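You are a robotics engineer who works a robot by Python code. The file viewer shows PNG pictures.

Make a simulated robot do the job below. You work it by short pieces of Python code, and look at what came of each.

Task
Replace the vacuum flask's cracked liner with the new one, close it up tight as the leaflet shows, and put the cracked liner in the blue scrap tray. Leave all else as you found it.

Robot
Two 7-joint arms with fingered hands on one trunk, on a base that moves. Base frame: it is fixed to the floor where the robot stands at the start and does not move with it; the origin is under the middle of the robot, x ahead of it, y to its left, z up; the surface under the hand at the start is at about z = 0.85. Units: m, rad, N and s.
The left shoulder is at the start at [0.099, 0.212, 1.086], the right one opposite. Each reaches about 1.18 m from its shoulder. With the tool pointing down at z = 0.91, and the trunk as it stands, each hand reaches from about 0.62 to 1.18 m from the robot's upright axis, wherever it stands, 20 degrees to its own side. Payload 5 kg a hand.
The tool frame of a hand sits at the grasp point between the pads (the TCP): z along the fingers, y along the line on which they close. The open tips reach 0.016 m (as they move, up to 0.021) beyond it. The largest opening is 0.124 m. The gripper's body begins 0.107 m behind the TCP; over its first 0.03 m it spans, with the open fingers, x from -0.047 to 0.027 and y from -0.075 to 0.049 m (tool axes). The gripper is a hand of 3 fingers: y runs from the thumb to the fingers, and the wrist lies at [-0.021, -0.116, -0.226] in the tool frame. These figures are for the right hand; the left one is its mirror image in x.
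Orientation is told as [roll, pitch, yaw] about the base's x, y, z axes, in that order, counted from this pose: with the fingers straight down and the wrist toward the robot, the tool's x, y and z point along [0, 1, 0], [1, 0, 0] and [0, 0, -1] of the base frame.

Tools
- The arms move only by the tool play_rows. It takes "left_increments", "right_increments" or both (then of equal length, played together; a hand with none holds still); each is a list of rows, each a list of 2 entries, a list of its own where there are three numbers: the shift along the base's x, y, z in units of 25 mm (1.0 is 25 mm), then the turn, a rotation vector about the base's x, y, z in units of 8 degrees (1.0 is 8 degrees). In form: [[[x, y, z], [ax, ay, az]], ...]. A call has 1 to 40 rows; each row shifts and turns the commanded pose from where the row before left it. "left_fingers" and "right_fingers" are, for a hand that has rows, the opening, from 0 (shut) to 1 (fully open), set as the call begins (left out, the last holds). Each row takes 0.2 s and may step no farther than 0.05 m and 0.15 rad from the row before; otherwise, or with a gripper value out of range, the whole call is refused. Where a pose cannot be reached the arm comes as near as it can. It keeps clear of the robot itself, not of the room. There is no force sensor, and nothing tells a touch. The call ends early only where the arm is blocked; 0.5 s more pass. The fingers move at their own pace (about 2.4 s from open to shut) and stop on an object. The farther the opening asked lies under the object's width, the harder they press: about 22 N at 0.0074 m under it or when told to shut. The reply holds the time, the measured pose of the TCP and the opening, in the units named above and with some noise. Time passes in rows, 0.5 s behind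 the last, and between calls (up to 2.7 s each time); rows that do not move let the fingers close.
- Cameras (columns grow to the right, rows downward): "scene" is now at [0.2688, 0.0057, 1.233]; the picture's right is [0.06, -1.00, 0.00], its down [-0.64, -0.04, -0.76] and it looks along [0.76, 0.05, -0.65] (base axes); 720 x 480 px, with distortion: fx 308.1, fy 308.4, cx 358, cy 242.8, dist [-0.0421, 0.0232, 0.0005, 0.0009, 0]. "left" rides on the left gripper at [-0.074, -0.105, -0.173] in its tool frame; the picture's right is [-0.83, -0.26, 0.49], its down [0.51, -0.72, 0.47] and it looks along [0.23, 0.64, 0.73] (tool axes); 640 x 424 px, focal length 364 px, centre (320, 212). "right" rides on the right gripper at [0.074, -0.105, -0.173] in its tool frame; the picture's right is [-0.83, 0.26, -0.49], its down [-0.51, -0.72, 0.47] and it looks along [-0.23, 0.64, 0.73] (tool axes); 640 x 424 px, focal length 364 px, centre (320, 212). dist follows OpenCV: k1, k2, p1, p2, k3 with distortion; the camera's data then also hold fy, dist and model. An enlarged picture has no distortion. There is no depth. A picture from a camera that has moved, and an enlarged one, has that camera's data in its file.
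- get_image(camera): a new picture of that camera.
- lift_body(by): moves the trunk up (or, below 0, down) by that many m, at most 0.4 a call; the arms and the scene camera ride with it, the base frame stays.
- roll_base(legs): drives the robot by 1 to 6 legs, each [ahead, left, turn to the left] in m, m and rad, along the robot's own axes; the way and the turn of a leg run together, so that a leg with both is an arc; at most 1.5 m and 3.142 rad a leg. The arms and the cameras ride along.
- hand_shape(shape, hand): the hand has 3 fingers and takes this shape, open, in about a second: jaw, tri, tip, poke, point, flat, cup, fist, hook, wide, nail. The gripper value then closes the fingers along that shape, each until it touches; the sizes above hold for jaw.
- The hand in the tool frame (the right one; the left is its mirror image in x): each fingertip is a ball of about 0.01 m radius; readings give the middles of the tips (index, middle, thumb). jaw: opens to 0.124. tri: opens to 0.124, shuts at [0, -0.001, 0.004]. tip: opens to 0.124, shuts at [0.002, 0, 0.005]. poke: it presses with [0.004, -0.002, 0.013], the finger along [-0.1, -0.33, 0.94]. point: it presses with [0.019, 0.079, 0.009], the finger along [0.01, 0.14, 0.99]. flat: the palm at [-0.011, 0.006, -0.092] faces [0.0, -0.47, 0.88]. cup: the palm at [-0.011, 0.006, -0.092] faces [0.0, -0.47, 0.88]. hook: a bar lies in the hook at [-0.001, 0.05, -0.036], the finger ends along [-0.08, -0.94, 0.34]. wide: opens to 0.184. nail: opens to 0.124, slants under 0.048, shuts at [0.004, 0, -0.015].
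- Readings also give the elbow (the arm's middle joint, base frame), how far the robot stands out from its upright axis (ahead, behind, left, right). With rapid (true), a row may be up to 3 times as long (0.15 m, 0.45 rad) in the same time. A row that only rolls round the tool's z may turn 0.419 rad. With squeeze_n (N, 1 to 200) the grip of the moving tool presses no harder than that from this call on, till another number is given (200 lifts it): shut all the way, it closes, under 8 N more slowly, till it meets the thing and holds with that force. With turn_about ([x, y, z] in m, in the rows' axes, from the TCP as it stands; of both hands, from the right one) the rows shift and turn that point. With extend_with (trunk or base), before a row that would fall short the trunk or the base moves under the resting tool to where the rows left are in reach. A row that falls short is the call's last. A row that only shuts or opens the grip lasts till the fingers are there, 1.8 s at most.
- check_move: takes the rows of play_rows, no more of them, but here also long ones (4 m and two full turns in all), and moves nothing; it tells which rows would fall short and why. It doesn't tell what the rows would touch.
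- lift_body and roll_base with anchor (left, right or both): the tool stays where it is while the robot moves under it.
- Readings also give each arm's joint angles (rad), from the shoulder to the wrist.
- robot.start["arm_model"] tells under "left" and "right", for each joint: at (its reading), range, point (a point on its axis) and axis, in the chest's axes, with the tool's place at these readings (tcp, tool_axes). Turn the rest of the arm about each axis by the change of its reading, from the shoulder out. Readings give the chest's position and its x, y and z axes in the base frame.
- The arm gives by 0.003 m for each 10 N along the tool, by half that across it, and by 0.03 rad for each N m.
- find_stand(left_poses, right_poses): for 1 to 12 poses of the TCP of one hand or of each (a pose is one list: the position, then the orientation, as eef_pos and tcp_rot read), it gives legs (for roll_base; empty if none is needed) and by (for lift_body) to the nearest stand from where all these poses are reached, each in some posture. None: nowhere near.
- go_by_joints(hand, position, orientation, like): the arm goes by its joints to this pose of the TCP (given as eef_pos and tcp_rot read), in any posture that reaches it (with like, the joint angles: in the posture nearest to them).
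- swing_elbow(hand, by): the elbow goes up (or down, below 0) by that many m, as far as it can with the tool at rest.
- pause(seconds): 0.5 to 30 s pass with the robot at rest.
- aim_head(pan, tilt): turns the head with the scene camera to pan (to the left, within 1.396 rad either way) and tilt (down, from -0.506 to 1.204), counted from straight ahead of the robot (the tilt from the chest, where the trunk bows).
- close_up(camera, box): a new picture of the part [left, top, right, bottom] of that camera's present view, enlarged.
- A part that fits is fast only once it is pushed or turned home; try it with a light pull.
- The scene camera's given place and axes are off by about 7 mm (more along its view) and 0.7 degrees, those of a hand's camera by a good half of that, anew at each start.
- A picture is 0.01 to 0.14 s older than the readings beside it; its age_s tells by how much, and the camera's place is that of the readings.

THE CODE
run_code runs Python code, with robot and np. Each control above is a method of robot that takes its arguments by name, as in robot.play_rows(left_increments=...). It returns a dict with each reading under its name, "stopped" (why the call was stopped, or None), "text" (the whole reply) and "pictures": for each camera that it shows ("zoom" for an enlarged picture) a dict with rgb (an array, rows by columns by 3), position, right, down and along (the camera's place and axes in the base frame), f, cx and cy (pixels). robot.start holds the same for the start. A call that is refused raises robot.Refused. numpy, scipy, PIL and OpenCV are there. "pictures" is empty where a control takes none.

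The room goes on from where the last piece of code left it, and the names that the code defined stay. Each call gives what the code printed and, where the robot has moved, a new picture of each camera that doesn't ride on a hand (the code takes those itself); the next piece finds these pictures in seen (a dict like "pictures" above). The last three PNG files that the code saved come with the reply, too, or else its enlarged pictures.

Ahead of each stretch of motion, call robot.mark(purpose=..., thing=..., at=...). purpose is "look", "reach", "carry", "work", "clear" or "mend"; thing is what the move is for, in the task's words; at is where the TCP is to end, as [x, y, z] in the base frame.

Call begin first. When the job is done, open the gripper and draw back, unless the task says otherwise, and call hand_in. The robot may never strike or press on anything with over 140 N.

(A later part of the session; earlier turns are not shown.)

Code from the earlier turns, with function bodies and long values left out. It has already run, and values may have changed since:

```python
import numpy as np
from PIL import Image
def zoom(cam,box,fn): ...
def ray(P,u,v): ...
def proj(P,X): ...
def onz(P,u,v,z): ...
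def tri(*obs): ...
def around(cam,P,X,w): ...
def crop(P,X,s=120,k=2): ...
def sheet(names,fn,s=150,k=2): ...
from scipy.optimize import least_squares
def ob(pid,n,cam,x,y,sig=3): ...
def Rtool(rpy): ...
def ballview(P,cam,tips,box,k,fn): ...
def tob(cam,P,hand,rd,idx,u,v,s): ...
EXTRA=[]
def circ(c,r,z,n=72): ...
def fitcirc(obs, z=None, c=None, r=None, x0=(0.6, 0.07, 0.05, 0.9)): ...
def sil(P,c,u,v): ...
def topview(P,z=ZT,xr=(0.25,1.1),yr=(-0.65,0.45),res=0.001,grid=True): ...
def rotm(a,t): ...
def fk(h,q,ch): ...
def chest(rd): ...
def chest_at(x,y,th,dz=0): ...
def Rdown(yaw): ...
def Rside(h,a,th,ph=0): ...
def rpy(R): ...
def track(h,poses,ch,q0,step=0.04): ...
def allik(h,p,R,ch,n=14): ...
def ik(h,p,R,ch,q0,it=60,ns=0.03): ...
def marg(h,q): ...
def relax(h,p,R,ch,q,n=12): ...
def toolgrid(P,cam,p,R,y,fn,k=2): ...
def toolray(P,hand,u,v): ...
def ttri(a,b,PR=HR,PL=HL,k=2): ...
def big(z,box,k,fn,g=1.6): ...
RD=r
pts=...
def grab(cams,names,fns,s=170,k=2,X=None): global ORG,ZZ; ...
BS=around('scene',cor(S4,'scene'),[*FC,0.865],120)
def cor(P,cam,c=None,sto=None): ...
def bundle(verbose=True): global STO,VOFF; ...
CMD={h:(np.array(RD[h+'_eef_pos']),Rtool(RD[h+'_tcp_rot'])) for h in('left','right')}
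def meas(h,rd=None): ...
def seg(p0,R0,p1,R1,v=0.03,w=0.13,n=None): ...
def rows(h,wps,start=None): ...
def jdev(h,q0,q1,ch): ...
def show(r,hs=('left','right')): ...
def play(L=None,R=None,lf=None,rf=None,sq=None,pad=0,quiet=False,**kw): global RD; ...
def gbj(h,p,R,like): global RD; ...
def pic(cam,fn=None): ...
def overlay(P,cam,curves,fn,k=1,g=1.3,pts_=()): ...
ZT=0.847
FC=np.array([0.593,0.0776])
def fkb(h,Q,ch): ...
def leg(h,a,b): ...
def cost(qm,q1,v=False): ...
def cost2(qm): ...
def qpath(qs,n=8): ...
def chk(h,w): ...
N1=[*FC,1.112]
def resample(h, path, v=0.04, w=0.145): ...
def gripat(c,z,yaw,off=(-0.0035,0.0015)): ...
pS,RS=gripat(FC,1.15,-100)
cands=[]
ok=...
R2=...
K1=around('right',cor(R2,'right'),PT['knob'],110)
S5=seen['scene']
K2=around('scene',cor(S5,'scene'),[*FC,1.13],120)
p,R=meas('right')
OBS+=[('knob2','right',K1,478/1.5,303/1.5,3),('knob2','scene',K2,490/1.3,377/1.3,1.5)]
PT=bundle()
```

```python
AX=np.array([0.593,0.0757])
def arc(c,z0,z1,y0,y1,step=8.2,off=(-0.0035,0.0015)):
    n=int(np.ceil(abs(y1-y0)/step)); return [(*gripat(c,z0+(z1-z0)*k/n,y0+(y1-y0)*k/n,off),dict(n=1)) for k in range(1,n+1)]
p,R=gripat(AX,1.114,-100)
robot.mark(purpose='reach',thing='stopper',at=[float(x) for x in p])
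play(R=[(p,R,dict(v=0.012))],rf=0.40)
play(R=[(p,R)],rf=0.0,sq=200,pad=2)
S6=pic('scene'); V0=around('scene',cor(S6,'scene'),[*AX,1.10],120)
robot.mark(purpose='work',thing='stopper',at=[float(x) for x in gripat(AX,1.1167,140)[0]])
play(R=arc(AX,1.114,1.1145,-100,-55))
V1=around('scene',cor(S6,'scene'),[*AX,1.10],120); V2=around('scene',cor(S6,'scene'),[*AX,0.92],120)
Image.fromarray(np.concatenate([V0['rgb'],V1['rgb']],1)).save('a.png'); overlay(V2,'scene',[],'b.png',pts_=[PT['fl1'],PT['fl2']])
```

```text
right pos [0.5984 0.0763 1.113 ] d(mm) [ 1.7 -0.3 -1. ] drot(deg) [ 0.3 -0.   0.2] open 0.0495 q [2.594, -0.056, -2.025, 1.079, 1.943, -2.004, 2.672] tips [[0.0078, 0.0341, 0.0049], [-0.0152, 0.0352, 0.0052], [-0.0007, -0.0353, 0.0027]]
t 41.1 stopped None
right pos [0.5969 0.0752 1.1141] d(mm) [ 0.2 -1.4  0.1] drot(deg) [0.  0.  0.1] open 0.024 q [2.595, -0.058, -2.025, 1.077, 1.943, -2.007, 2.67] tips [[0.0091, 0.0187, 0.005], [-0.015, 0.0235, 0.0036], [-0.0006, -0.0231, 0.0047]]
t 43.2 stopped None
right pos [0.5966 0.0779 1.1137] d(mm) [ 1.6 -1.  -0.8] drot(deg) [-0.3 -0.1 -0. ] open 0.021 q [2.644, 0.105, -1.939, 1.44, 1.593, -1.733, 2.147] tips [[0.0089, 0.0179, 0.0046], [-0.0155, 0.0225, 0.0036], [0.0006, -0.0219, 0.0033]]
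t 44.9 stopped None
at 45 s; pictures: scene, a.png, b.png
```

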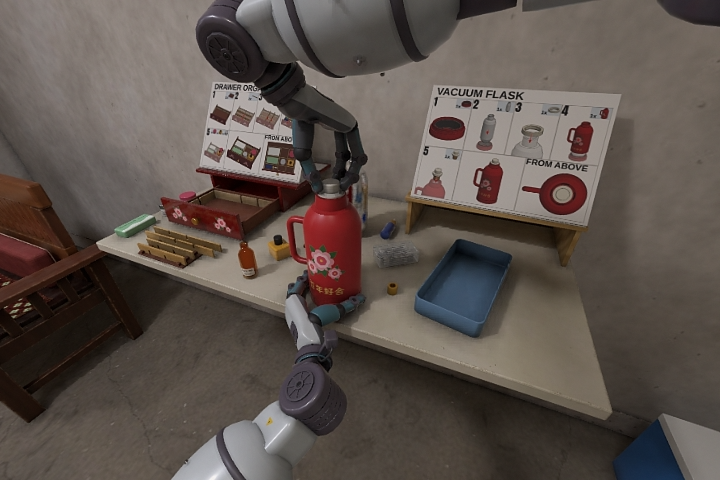

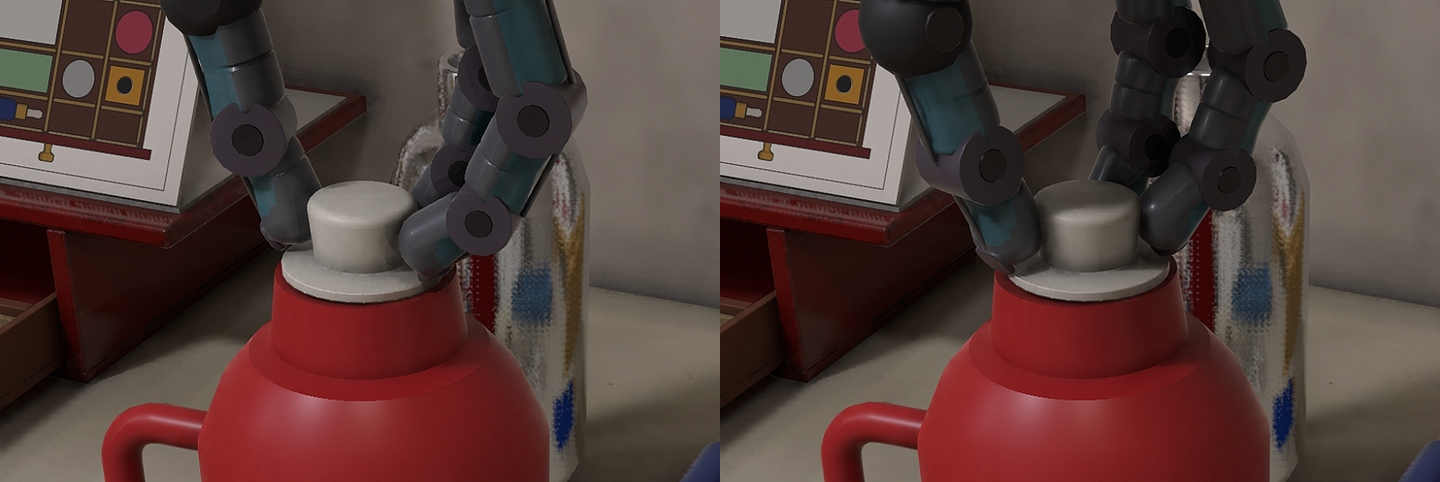

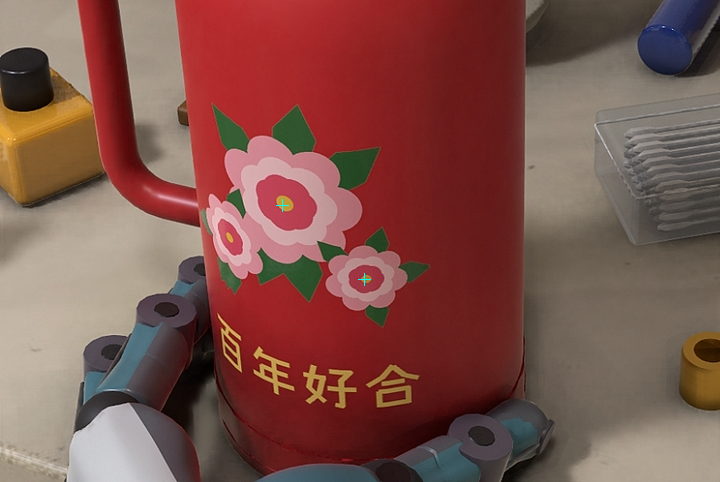

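```python
play(R=arc(AX,1.1145,1.117,-55,140))
V3=around('scene',cor(S6,'scene'),[*AX,1.10],120)
Image.fromarray(np.concatenate([V0['rgb'],V3['rgb']],1)).save('a.png'); R3=pic('right'); K=around('right',cor(R3,'right'),[*AX,1.10],160); Image.fromarray(K['rgb']).save('b.png')
```

```text
right pos [0.5911 0.0714 1.1154] d(mm) [-0.8 -0.7 -1.6] drot(deg) [0.  0.  0.3] open 0.0216 q [2.25, 0.187, -1.4, 0.97, 2.229, -1.805, -1.497] tips [[0.0088, 0.0167, 0.0051], [-0.0155, 0.0225, 0.0036], [0.0006, -0.0219, 0.0033]]
t 50.9 stopped None
at 51 s; pictures: scene, a.png, b.png
```

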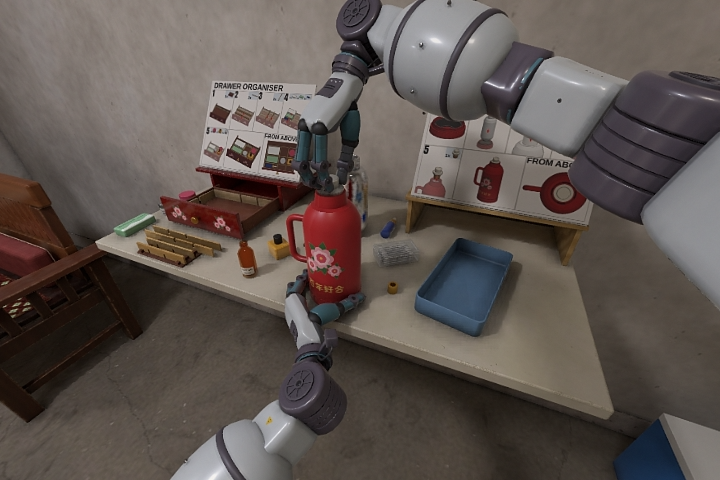

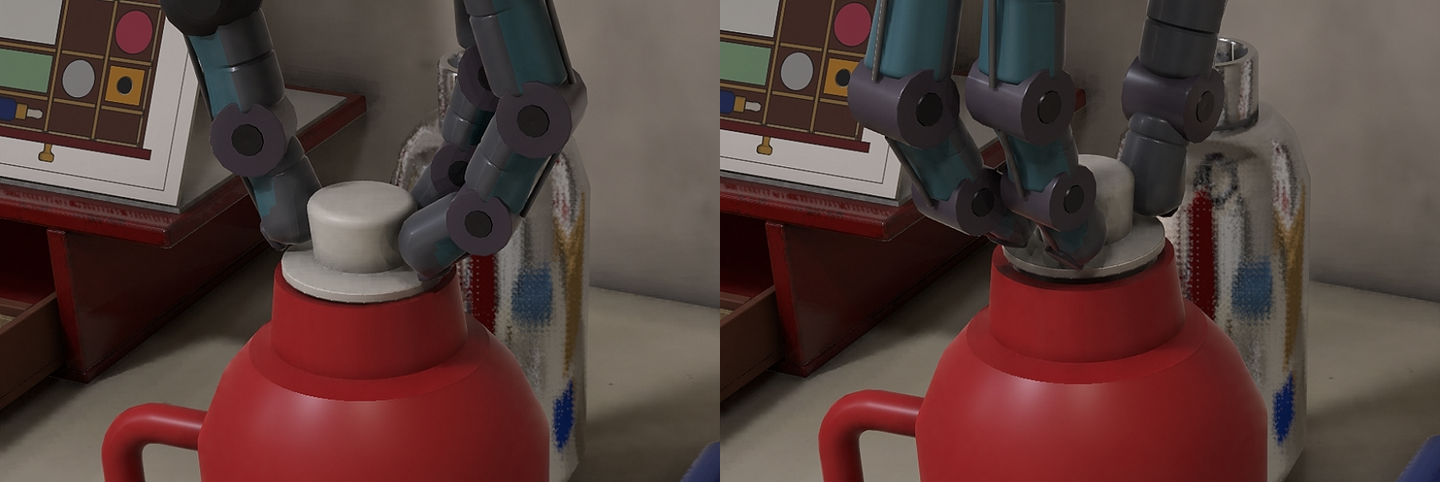

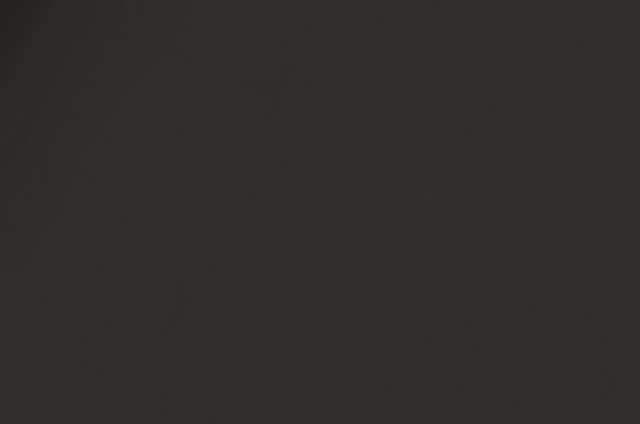

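```python
def tipcentre(tips,D=None):
    t=np.array(tips)[:,:2]; s=least_squares(lambda x:np.linalg.norm(t-x[:2],axis=1)-x[2],[0,0,0.03]); return s.x
print(tipcentre(RD['right_fingertips']),tipcentre([[0.0091, 0.0187, 0.005], [-0.015, 0.0235, 0.0036], [-0.0006, -0.0231, 0.0047]]))
nb0=[(273,350),(290,377),(330,396),(370,400),(410,393),(450,372),(467,345)]
nb3=[(268,335),(290,363),(330,380),(365,383),(405,377),(445,357),(465,328)]
print(fitcirc([(cor(V0,'scene'),nb0)],z=1.0715,r=0.0313),fitcirc([(cor(V3,'scene'),nb3)],z=1.0715,r=0.0313))
print(fitcirc([(cor(K2,'scene'),[(x/1.3,y/1.3) for x,y in [(373,562),(395,594),(450,615),(500,619),(550,612),(605,586),(627,555)]])],z=1.0715,r=0.0313))
for P in (K2,V0,V3): print(P['position'],P['along'])
V4=around('scene',cor(S6,'scene'),[*AX,0.90],120); overlay(V4,'scene',[circ(AX,0.058,ZT+0.022)],'b.png',pts_=[PT['fl1'],PT['fl2'],PT['cap']],k=1.5)
```

```text
[-0.008   0.0001  0.0236] [-0.0071  0.0004  0.0244]
(array([0.5801, 0.0744]), 0.0313, 1.0715, np.float64(0.002153435090505855)) (array([0.5842, 0.0756]), 0.0313, 1.0715, np.float64(0.002051110542734925))
(array([0.5854, 0.0743]), 0.0313, 1.0715, np.float64(0.0011536333791640555))
[0.0611 0.0024 1.3434] [ 0.8361  0.0228 -0.5481]
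[0.0609 0.0024 1.3427] [ 0.8363  0.0228 -0.5478]
[0.0622 0.0025 1.3388] [ 0.8361  0.0227 -0.5481]
at 51 s; pictures: b.png
```

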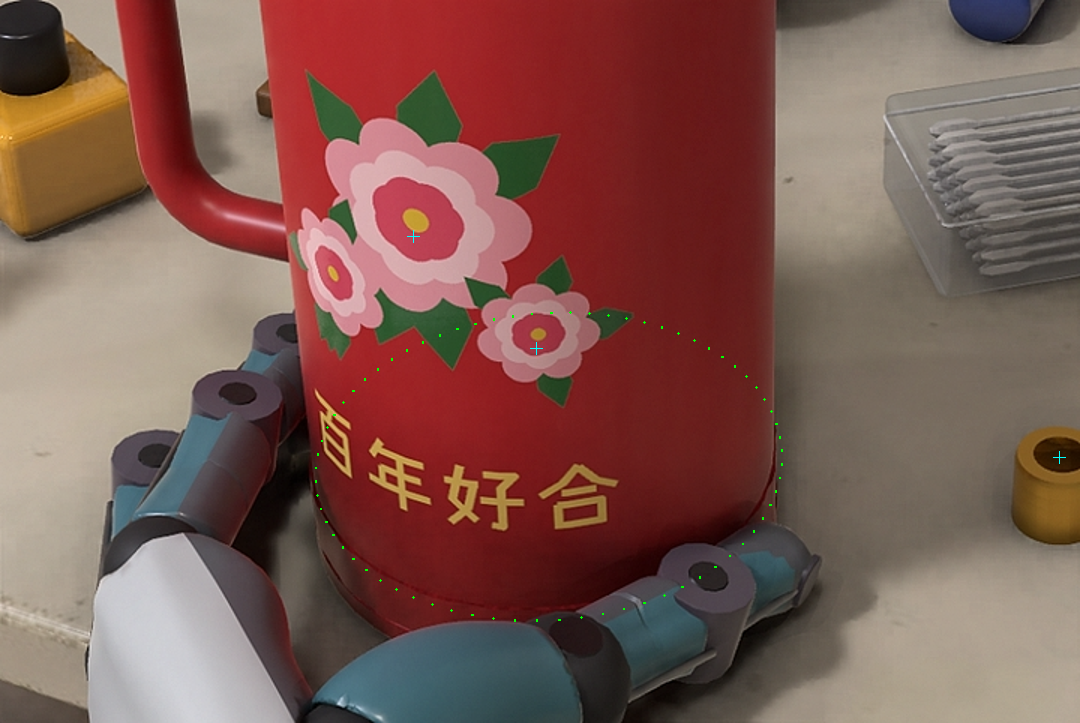

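```python
for n,P,u,v in [('K2 far',K2,489/1.3,348/1.3),('V0 far',V0,360,180.5),('V1 far',V1,1088-720,180)]: print(n,onz(cor(P,'scene'),u,v,1.1146))
for n,P,u,v in [('K2',K2,497/1.3,505/1.3),('V0',V0,365,303),('V1',V1,365,302),('V3',V3,362,285)]: print(n,'neck top front',onz(cor(P,'scene'),u,v,1.095))
for n,P,u,v in [('V0',V0,368,400),('V1',V1,368,400),('V3',V3,365,383)]: print(n,'shoulder edge front',onz(cor(P,'scene'),u,v,1.069))
for n,P,u,v in [('BS',BS,278,92),('V2',V2,285,204),('V4',V4,415/1.5,221/1.5)]: print(n,'fl1',onz(cor(P,'scene'),u,v,0.978))
for n,P in [('K2',K2),('V0',V0),('V3',V3)]: print(n,proj(cor(P,'scene'),PT['mouth']))
```

```text
K2 far [0.6107 0.0776 1.1146]
V0 far [0.6118 0.0789 1.1146]
V1 far [0.6103 0.0762 1.1146]
K2 neck top front [0.5646 0.0717 1.095 ]
V0 neck top front [0.5643 0.0731 1.095 ]
V1 neck top front [0.5634 0.073  1.095 ]
V3 neck top front [0.5693 0.0743 1.095 ]
V0 shoulder edge front [0.5522 0.0722 1.069 ]
V1 shoulder edge front [0.5508 0.072  1.069 ]
V3 shoulder edge front [0.5564 0.0733 1.069 ]
BS fl1 [0.5372 0.0942 0.978 ]
V2 fl1 [0.5373 0.0938 0.978 ]
V4 fl1 [0.5419 0.0949 0.978 ]
K2 [[499.0228 145.5815]]
V0 [[486.8673  60.1794]]
V3 [[486.7001  51.4899]]
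at 51 s; pictures: none, as the robot has not moved
```

```python
OFFK=(-0.007,0.0005)
p,R=gripat(AX,1.121,150,OFFK)
play(R=[(p,R,dict(n=3))])
V5=around('scene',cor(S6,'scene'),[*AX,1.10],120);V6=around('scene',cor(S6,'scene'),[*AX,0.90],120)
Image.fromarray(np.concatenate([V3['rgb'],V5['rgb']],1)).save('a.png'); overlay(V6,'scene',[circ(AX,0.058,ZT+0.022)],'b.png',pts_=[PT['fl1'],PT['fl2'],PT['cap']],k=1.5)
```

```text
right pos [0.5887 0.0688 1.12  ] d(mm) [-1.2 -0.6 -1. ] drot(deg) [0.2 0.1 0.3] open 0.0216 q [2.25, 0.14, -1.386, 0.904, 2.217, -1.925, -1.648] tips [[0.0088, 0.0167, 0.0051], [-0.0155, 0.0225, 0.0036], [0.0006, -0.0219, 0.0033]]
t 52.1 stopped None
at 52 s; pictures: scene, a.png, b.png
```

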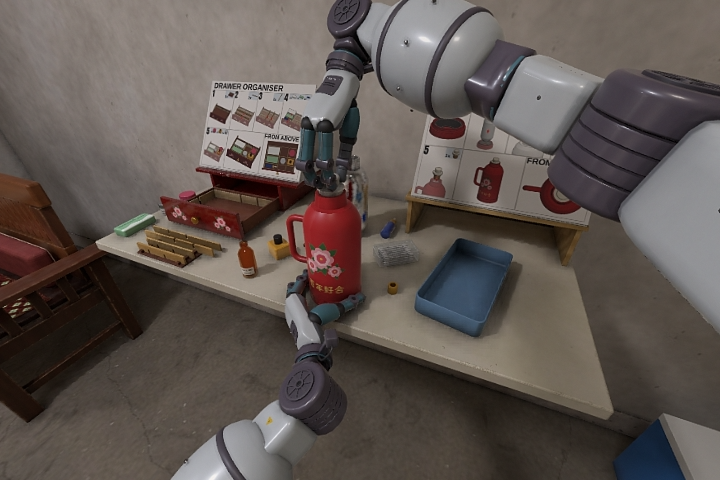

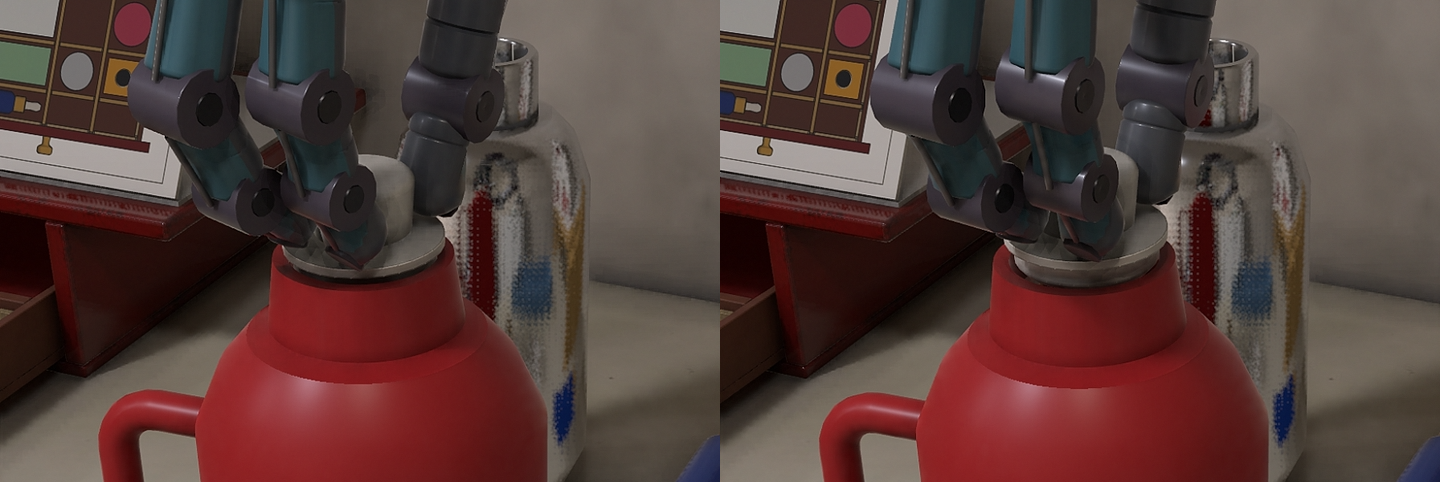

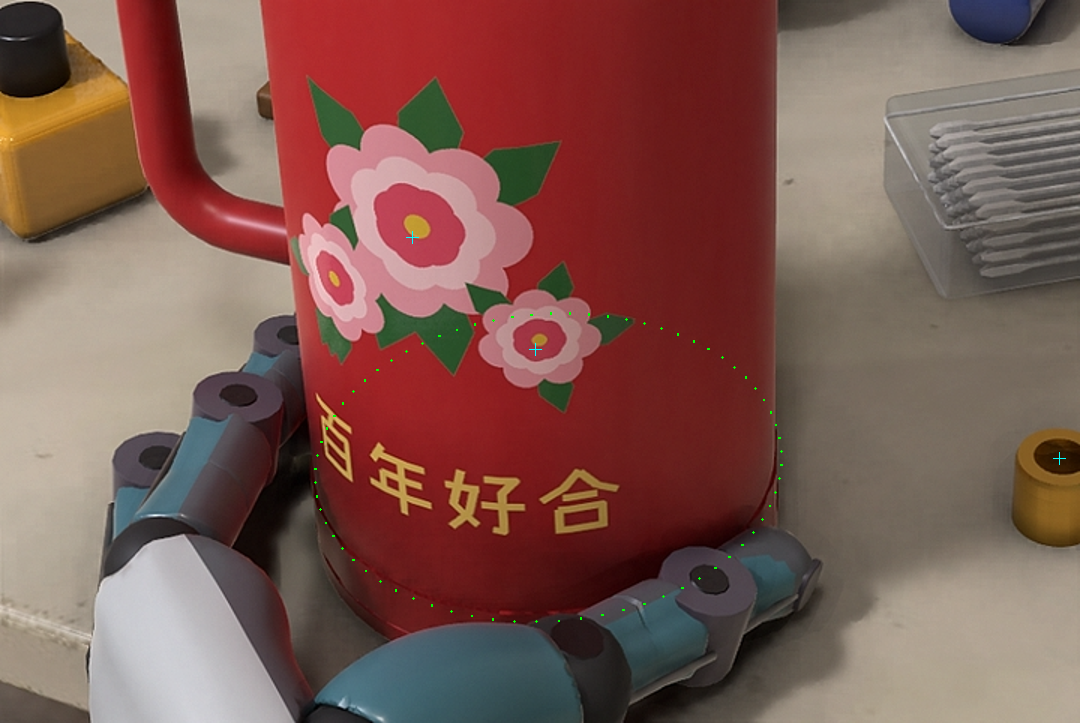

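```python
STP=np.array([0.515,-0.04]); YS=60
pf,Rf=gripat(STP,0.925,YS,OFFK)
w=[(*gripat(AX,1.14,146,OFFK),dict(v=0.01)),(*gripat(AX,1.17,138,OFFK),dict(v=0.015)),(*gripat([0.57,0.04],1.185,115,OFFK),{}),(*gripat([0.53,-0.025],1.15,85,OFFK),{}),(*gripat(STP,1.05,YS+5,OFFK),dict(v=0.04)),(pf,Rf,dict(v=0.035))]
t=chk('right',w); print(t)
robot.mark(purpose='carry',thing='stopper',at=[float(x) for x in gripat(STP,0.897,YS,OFFK)[0]])
if 'every' in t: play(R=w)
S7=pic('scene'); V=around('scene',cor(S7,'scene'),[*STP,0.89],120); Vs=V
overlay(V,'scene',[circ(STP,0.014,ZT)],'a.png',k=1.5)
V=around('scene',cor(S7,'scene'),[*AX,1.09],120); Image.fromarray(V['rgb']).save('b.png'); Vn=V
L4=pic('left','c.png')
```

```text
every row is in reach
right pos [ 0.508  -0.0382  0.9226] d(mm) [-0.7 -1.3 -2.4] drot(deg) [-0.   0.2  0. ] open 0.0216 q [2.201, 0.799, -1.74, 1.944, 1.511, -0.806, 0.122] tips [[0.0088, 0.0167, 0.0051], [-0.0156, 0.0217, 0.0038], [0.0002, -0.0223, 0.0028]]
t 56.7 stopped None
at 57 s; pictures: scene, a.png, b.png, c.png
```

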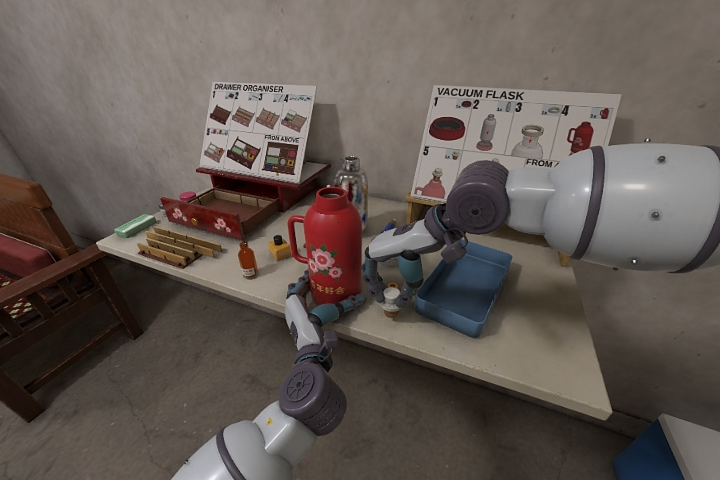

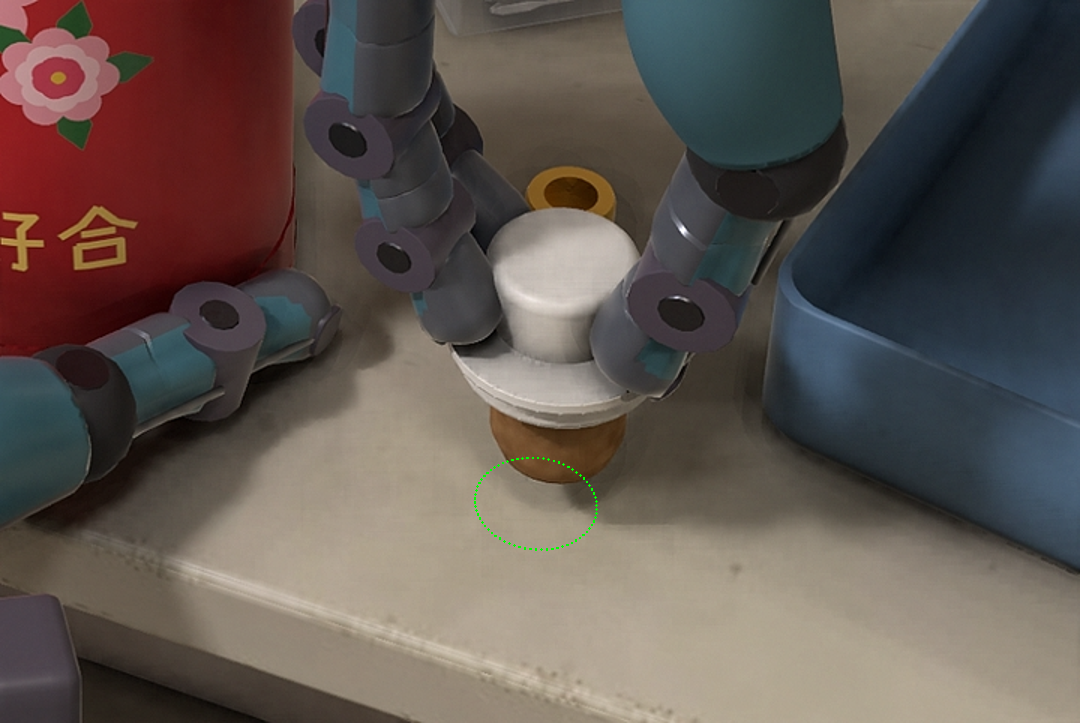

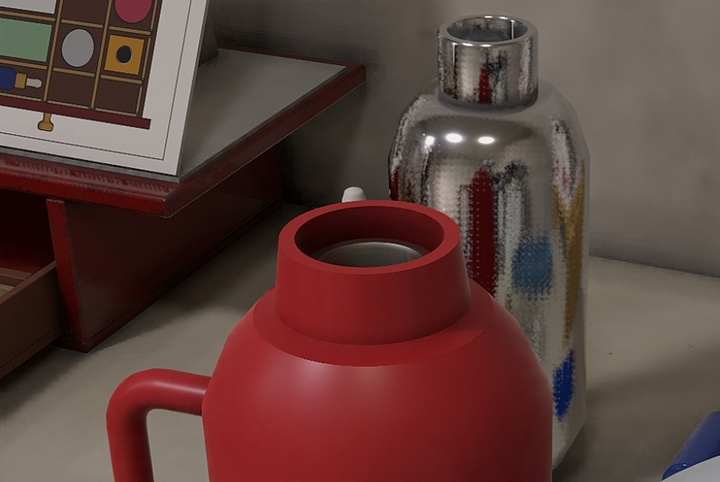

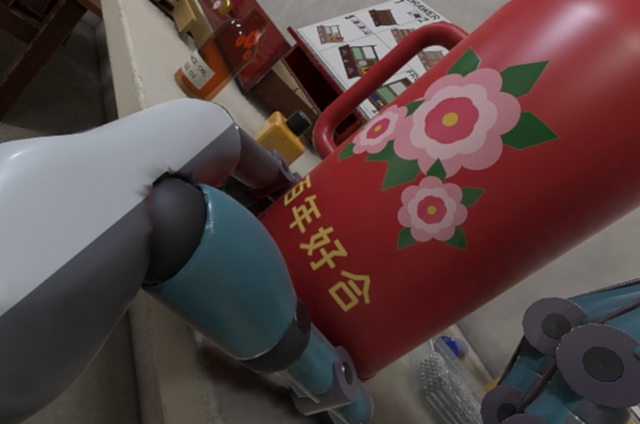

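```python
Vc=cor(Vs,'scene'); p,R=meas('right'); print(p)
for zt in (0.921,0.9235): 
    c=onz(Vc,565/1.5,254/1.5,zt); print('knob',c)
    print(' flange',fitcirc([(Vc,[(x/1.5,y/1.5) for x,y in [(453,352),(480,385),(520,408),(565,415),(610,409)]])],c=c[:2],r=0.0252,x0=(.5,0,.02,.9)))
    for r_ in (0.012,0.0135): print(' cork',fitcirc([(Vc,[(x/1.5,y/1.5) for x,y in [(520,472),(555,483),(590,476)]])],c=c[:2],r=r_,x0=(.5,0,.02,.87)))
    print(sil(Vc,c[:2],490/1.5,420/1.5),sil(Vc,c[:2],627/1.5,428/1.5))
Vnc=cor(Vn,'scene')
print('neck inner',fitcirc([(Vnc,[(294,236),(320,215),(370,206),(420,214),(444,235),(420,258),(370,267),(320,258)])],z=1.095),'outer',fitcirc([(Vnc,[(278,237),(310,210),(370,199),(430,209),(460,234),(370,275)])],z=1.095))
```

```text
[ 0.508  -0.0382  0.9226]
knob [ 0.5177 -0.0428  0.921 ]
 flange (array([ 0.5177, -0.0428]), 0.0252, np.float64(0.8982013559821741), np.float64(0.0005332528836711863))
 cork (array([ 0.5177, -0.0428]), 0.012, np.float64(0.8632497117127079), np.float64(0.0007250513312888843))
 cork (array([ 0.5177, -0.0428]), 0.0135, np.float64(0.8650715429232009), np.float64(0.0005309269237272329))
(0.014, 0.8692) (-0.0168, 0.8713)
knob [ 0.5149 -0.0425  0.9235]
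 flange (array([ 0.5149, -0.0425]), 0.0252, np.float64(0.901025402867442), np.float64(0.000618233361498785))
 cork (array([ 0.5149, -0.0425]), 0.012, np.float64(0.8661949519360332), np.float64(0.0007042047793690363))
 cork (array([ 0.5149, -0.0425]), 0.0135, np.float64(0.8680142752651798), np.float64(0.0005283971498750983))
(0.0139, 0.872) (-0.0167, 0.8741)
neck inner (array([0.5915, 0.0743]), np.float64(0.022770505871646394), 1.095, np.float64(0.0012463379149316132)) outer (array([0.5912, 0.0748]), np.float64(0.02816967752588017), 1.095, np.float64(0.0007184253958348284))
at 57 s; pictures: none, as the robot has not moved
```

```python
p,R=gripat(STP,0.9035,YS,OFFK)
play(R=[(p+[0,0,0.004],R,dict(v=0.009)),(p,R,dict(n=2))])
V=around('scene',cor(S7,'scene'),[*STP,0.88],120); Image.fromarray(V['rgb']).save('a.png'); Vs2=V
print(fitcirc([(cor(V,'scene'),[(0,0)])],c=[0.515,-0.042],r=0.013)[:0])
overlay(V,'scene',[circ([0.515,-0.043],0.0128,0.848)],'a.png',k=1.5)
```

```text
right pos [ 0.508  -0.0369  0.902 ] d(mm) [-0.7  0.  -1.5] drot(deg) [-0.1  0.1  0. ] open 0.0216 q [2.171, 0.798, -1.745, 1.937, 1.482, -0.787, 0.124] tips [[0.0088, 0.0167, 0.0051], [-0.0156, 0.0217, 0.0038], [0.0002, -0.0223, 0.0028]]
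t 57.7 stopped None
()
at 58 s; pictures: scene, a.png
```

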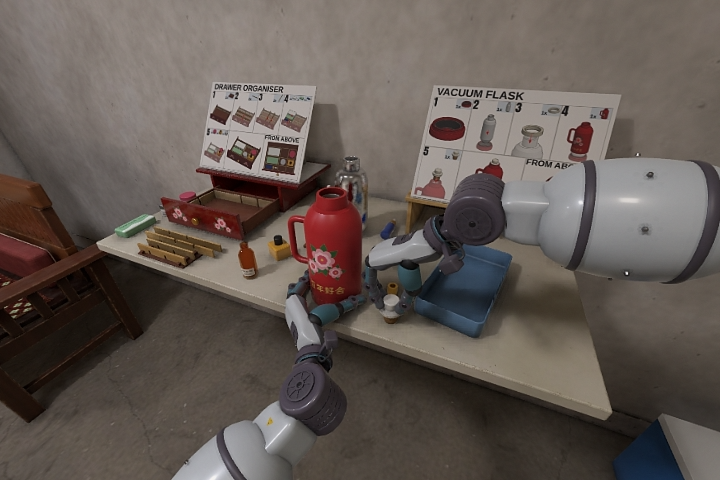

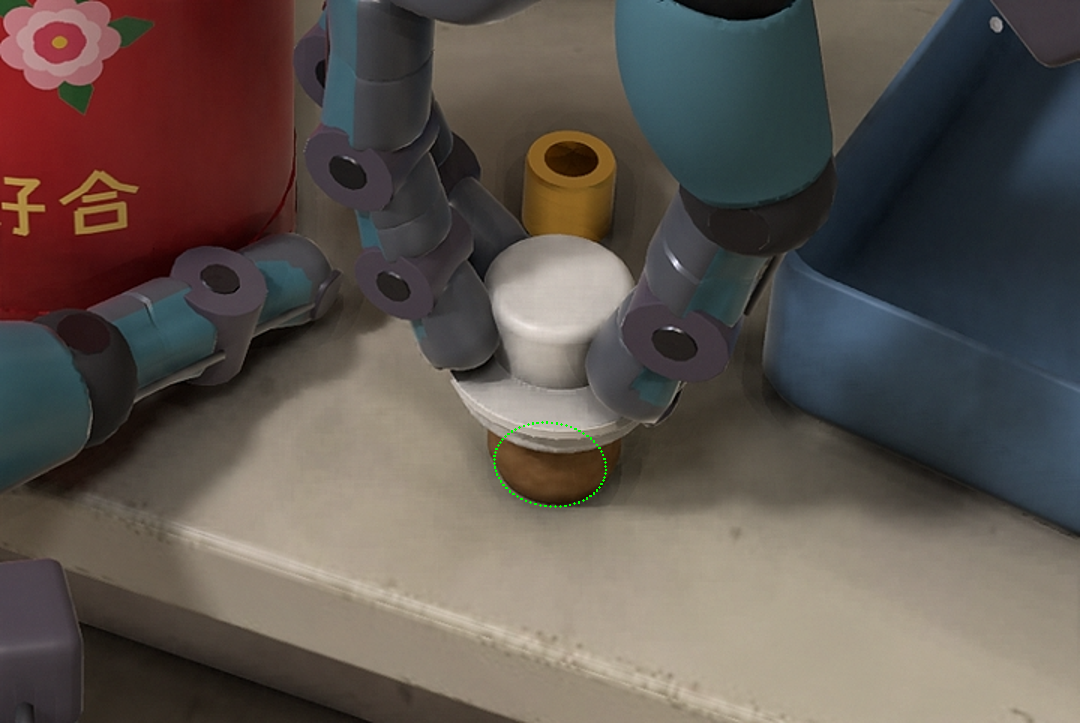

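```python
p,R=CMD['right']
play(R=[(p-[0,0,0.001],R)],quiet=True)
robot.mark(purpose='clear',thing='stopper',at=[float(x) for x in p+[0,0,0.1]])
play(R=[(CMD['right'][0],R)],rf=0.38,pad=1)
V=around('scene',cor(S7,'scene'),[*STP,0.88],120); Image.fromarray(V['rgb']).save('a.png')
```

```text
right pos [ 0.5079 -0.037   0.9017] d(mm) [-0.8 -0.1 -0.8] drot(deg) [-0.   0.2  0. ] open 0.0484 q [2.169, 0.798, -1.747, 1.937, 1.482, -0.787, 0.124] tips [[0.0076, 0.0347, 0.0051], [-0.0159, 0.0344, 0.004], [0.0007, -0.0348, 0.0045]]
t 59.6 stopped None
at 60 s; pictures: scene, a.png
```

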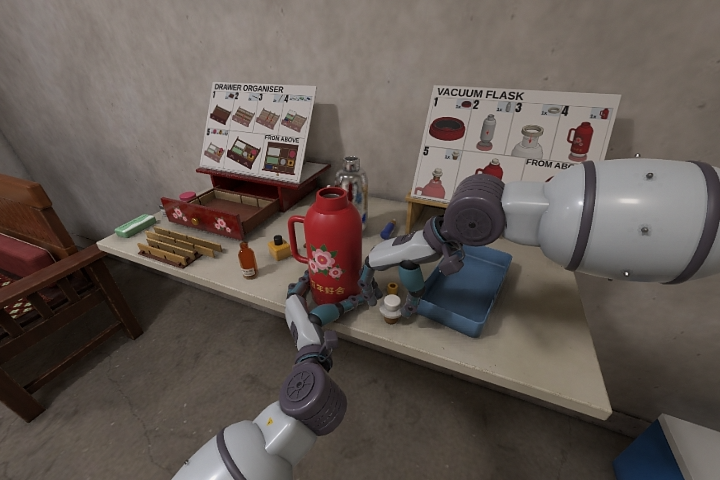

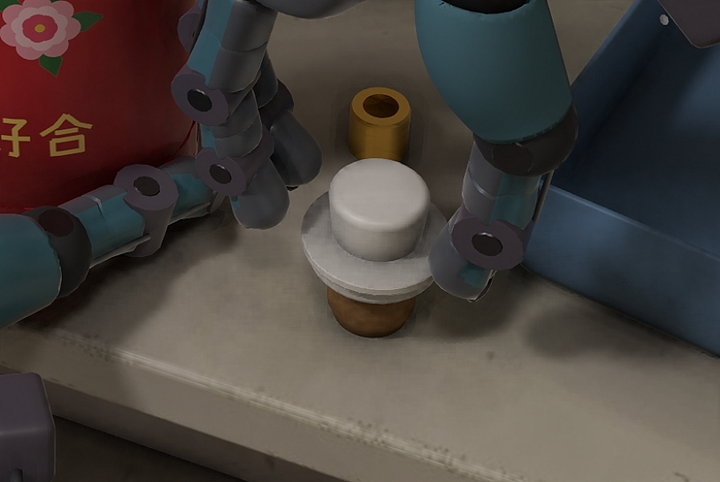

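```python
AX=np.array([0.5912,0.0755]); OFFN=(-0.004,0.001); ZN=1.089
p0,R0_=CMD['right']; pg,Rg=gripat(AX,ZN,-100,OFFN)
w=[(p0+[0,0,0.04],R0_,dict(v=0.02)),(p0+[0.0,-0.005,0.13],Rdown(35),{'w':0.147}),(np.array([0.53,-0.01,1.125]),Rdown(-15),{'w':0.147}),(np.array([0.575,0.05,1.145]),Rdown(-65),{'w':0.147}),(pg+[0,0,0.035],Rg,{'w':0.147}),(pg,Rg,dict(v=0.01))]
t=chk('right',w); print(t,len(rows('right',w)))
robot.mark(purpose='reach',thing='shell of the vacuum flask',at=[float(x) for x in pg])
play(R=w,rf=0.66)
play(R=[(pg,Rg)],rf=0.0,pad=2); print(tipcentre(RD['right_fingertips']))
S8=pic('scene'); N0=around('scene',cor(S8,'scene'),[*AX,1.09],120); B0=around('scene',cor(S8,'scene'),[*AX,0.90],120)
Image.fromarray(np.concatenate([N0['rgb'],B0['rgb']],1)).save('a.png')
print(onz(cor(N0,'scene'),368,0,1.069)[:0])
```

```text
every row is in reach 27
right pos [0.5957 0.0746 1.0891] d(mm) [ 0.4 -1.2  0.1] drot(deg) [-0.2 -0.1  0. ] open 0.0798 q [2.538, -0.035, -1.981, 1.114, 1.887, -2.012, 2.719] tips [[0.0086, 0.0505, 0.0052], [-0.0165, 0.0492, 0.0047], [-0.0007, -0.0522, 0.0042]]
t 65.6 stopped None
right pos [0.5957 0.0743 1.0892] d(mm) [ 0.4 -1.5  0.2] drot(deg) [-0.2 -0.1  0. ] open 0.0494 q [2.538, -0.035, -1.981, 1.114, 1.887, -2.012, 2.719] tips [[0.0078, 0.0353, 0.0056], [-0.0148, 0.0332, 0.0048], [0.0001, -0.0359, 0.003]]
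t 67.7 stopped None
[-0.0003  0.0002  0.0361]
[]
at 68 s; pictures: scene, a.png
```

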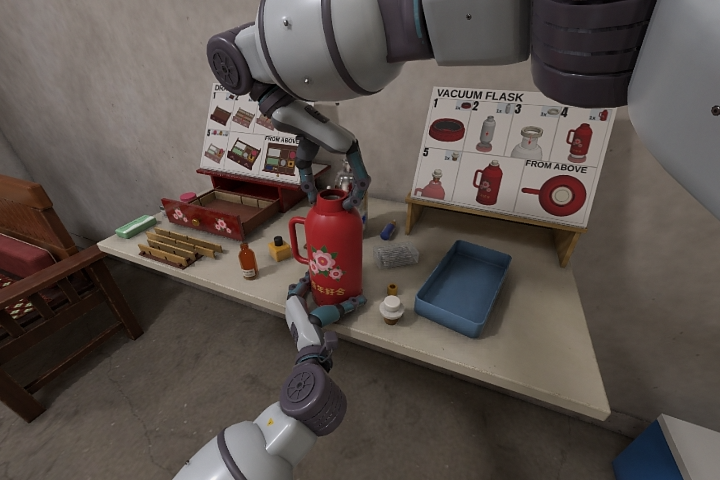

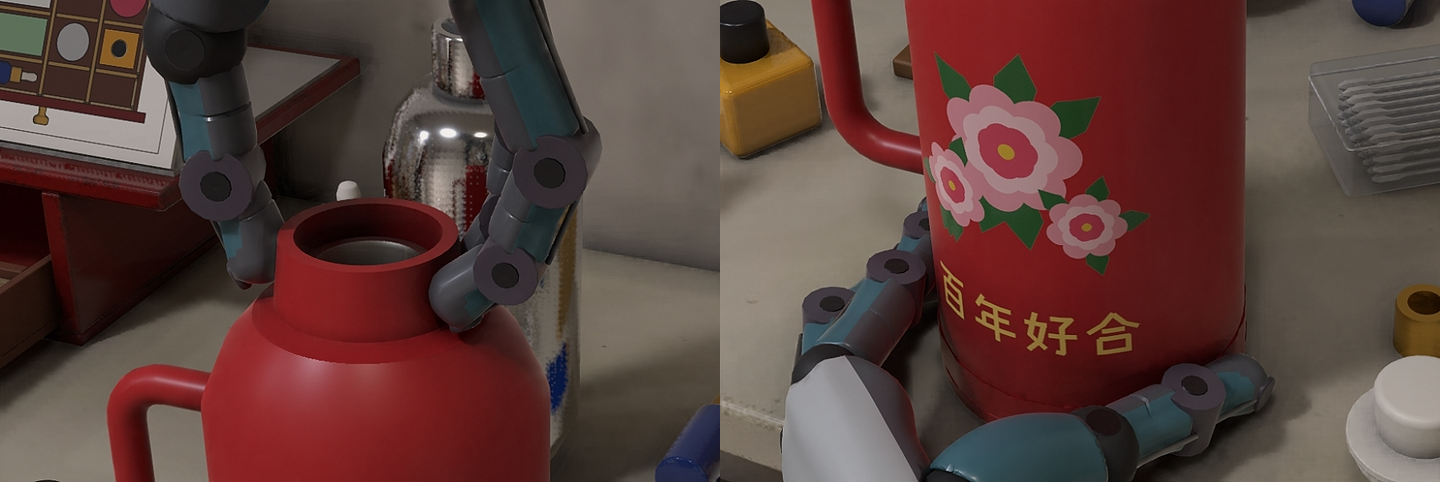

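```python
robot.mark(purpose='work',thing='shell of the vacuum flask',at=[float(x) for x in gripat(AX,ZN+0.003,140,OFFN)[0]])
LA=zoom('left',[225,150,425,424],'c.png')
play(R=arc(AX,ZN,ZN+0.0004,-100,-60,step=6,off=OFFN)); show(RD,['left'])
B1=around('scene',cor(S8,'scene'),[*AX,0.90],120); LB=zoom('left',[225,150,425,424],'c.png')
Image.fromarray(np.clip(np.concatenate([B0['rgb'],B1['rgb']],1)*1.4,0,255).astype(np.uint8)).save('a.png')
Image.fromarray(np.clip(np.concatenate([LA['rgb'],LB['rgb']],1)*1.6,0,255).astype(np.uint8)).save('c.png')
```

```text
right pos [0.5956 0.0766 1.0926] d(mm) [ 1.4 -1.8  3.2] drot(deg) [-0.9 -0.8 -0.7] open 0.0487 q [2.625, 0.079, -1.969, 1.419, 1.616, -1.758, 2.243] tips [[0.0088, 0.0362, 0.0044], [-0.0173, 0.0316, 0.004], [0.0031, -0.0349, 0.0033]]
t 69.6 stopped None
left pos [0.5843 0.0845 0.8741] d(mm) [-4.3  4.6  2.1] drot(deg) [ 0.2 -0.2  0.9] open 0.112 q [0.759, 0.391, -0.635, 2.019, -0.826, -1.011, 2.571] tips [[-0.0096, 0.0599, 0.0065], [0.0146, 0.0577, 0.0052], [0.0011, -0.0587, 0.0058]]
t 69.6 stopped None
at 70 s; pictures: scene, a.png, c.png
```

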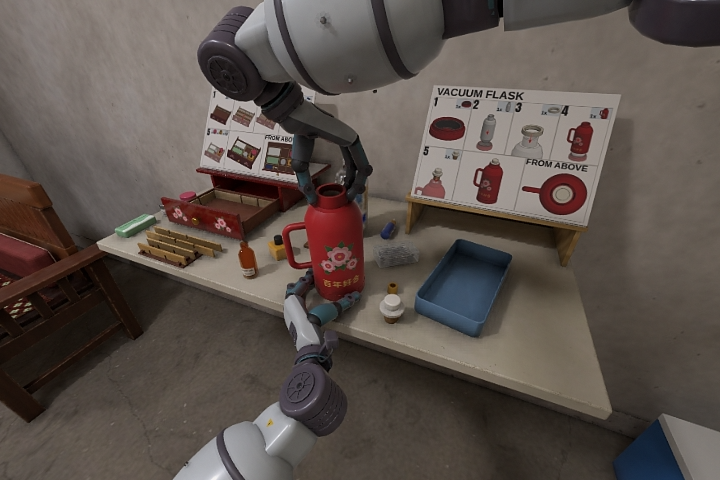

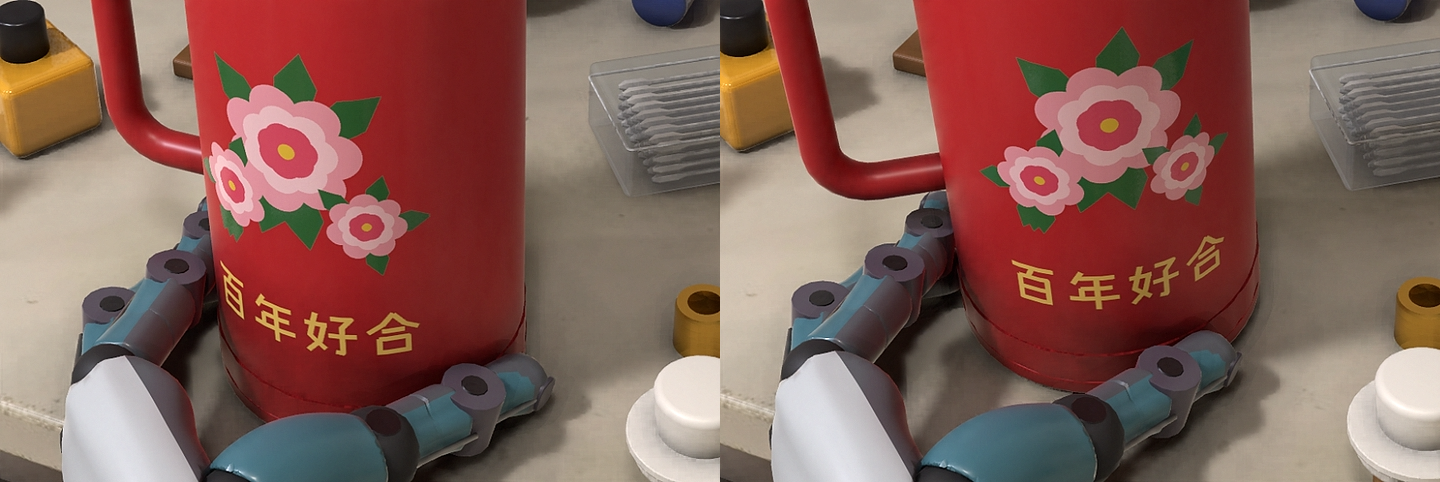

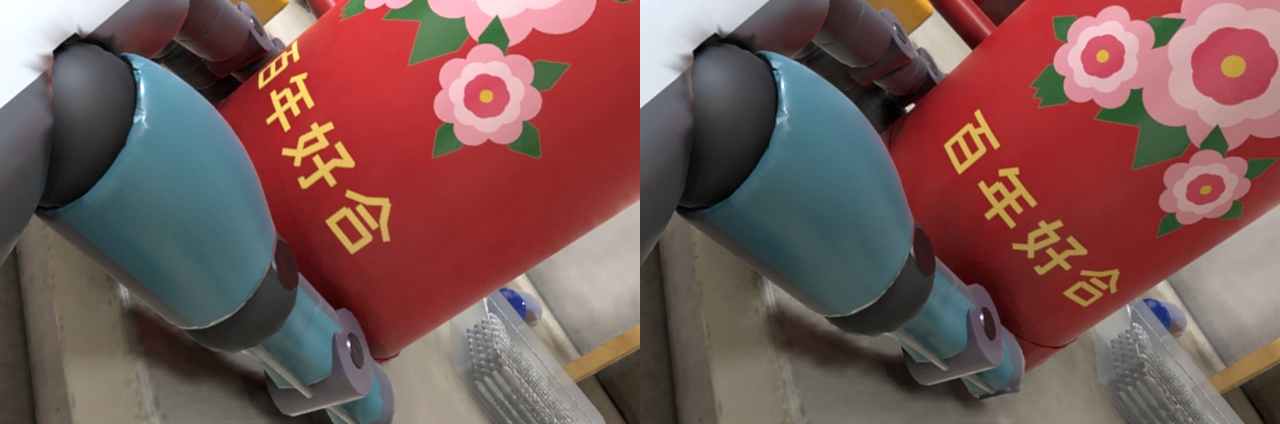

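```python
B2=around('scene',cor(S8,'scene'),[0.6,0.07,0.87],120); big(B2,(190,130,570,382),3,'a.png',2.0)
LC1=zoom('left',[255,200,415,400],'b.png'); LC2=zoom('left',[300,300,407,371],'b.png');big(LC2,(0,0,640,424),1.5,'b.png',2.2)
big(BS,(190,180,570,432),3,'c.png',1.6)
```

```text
at 70 s; pictures: a.png, b.png, c.png
```

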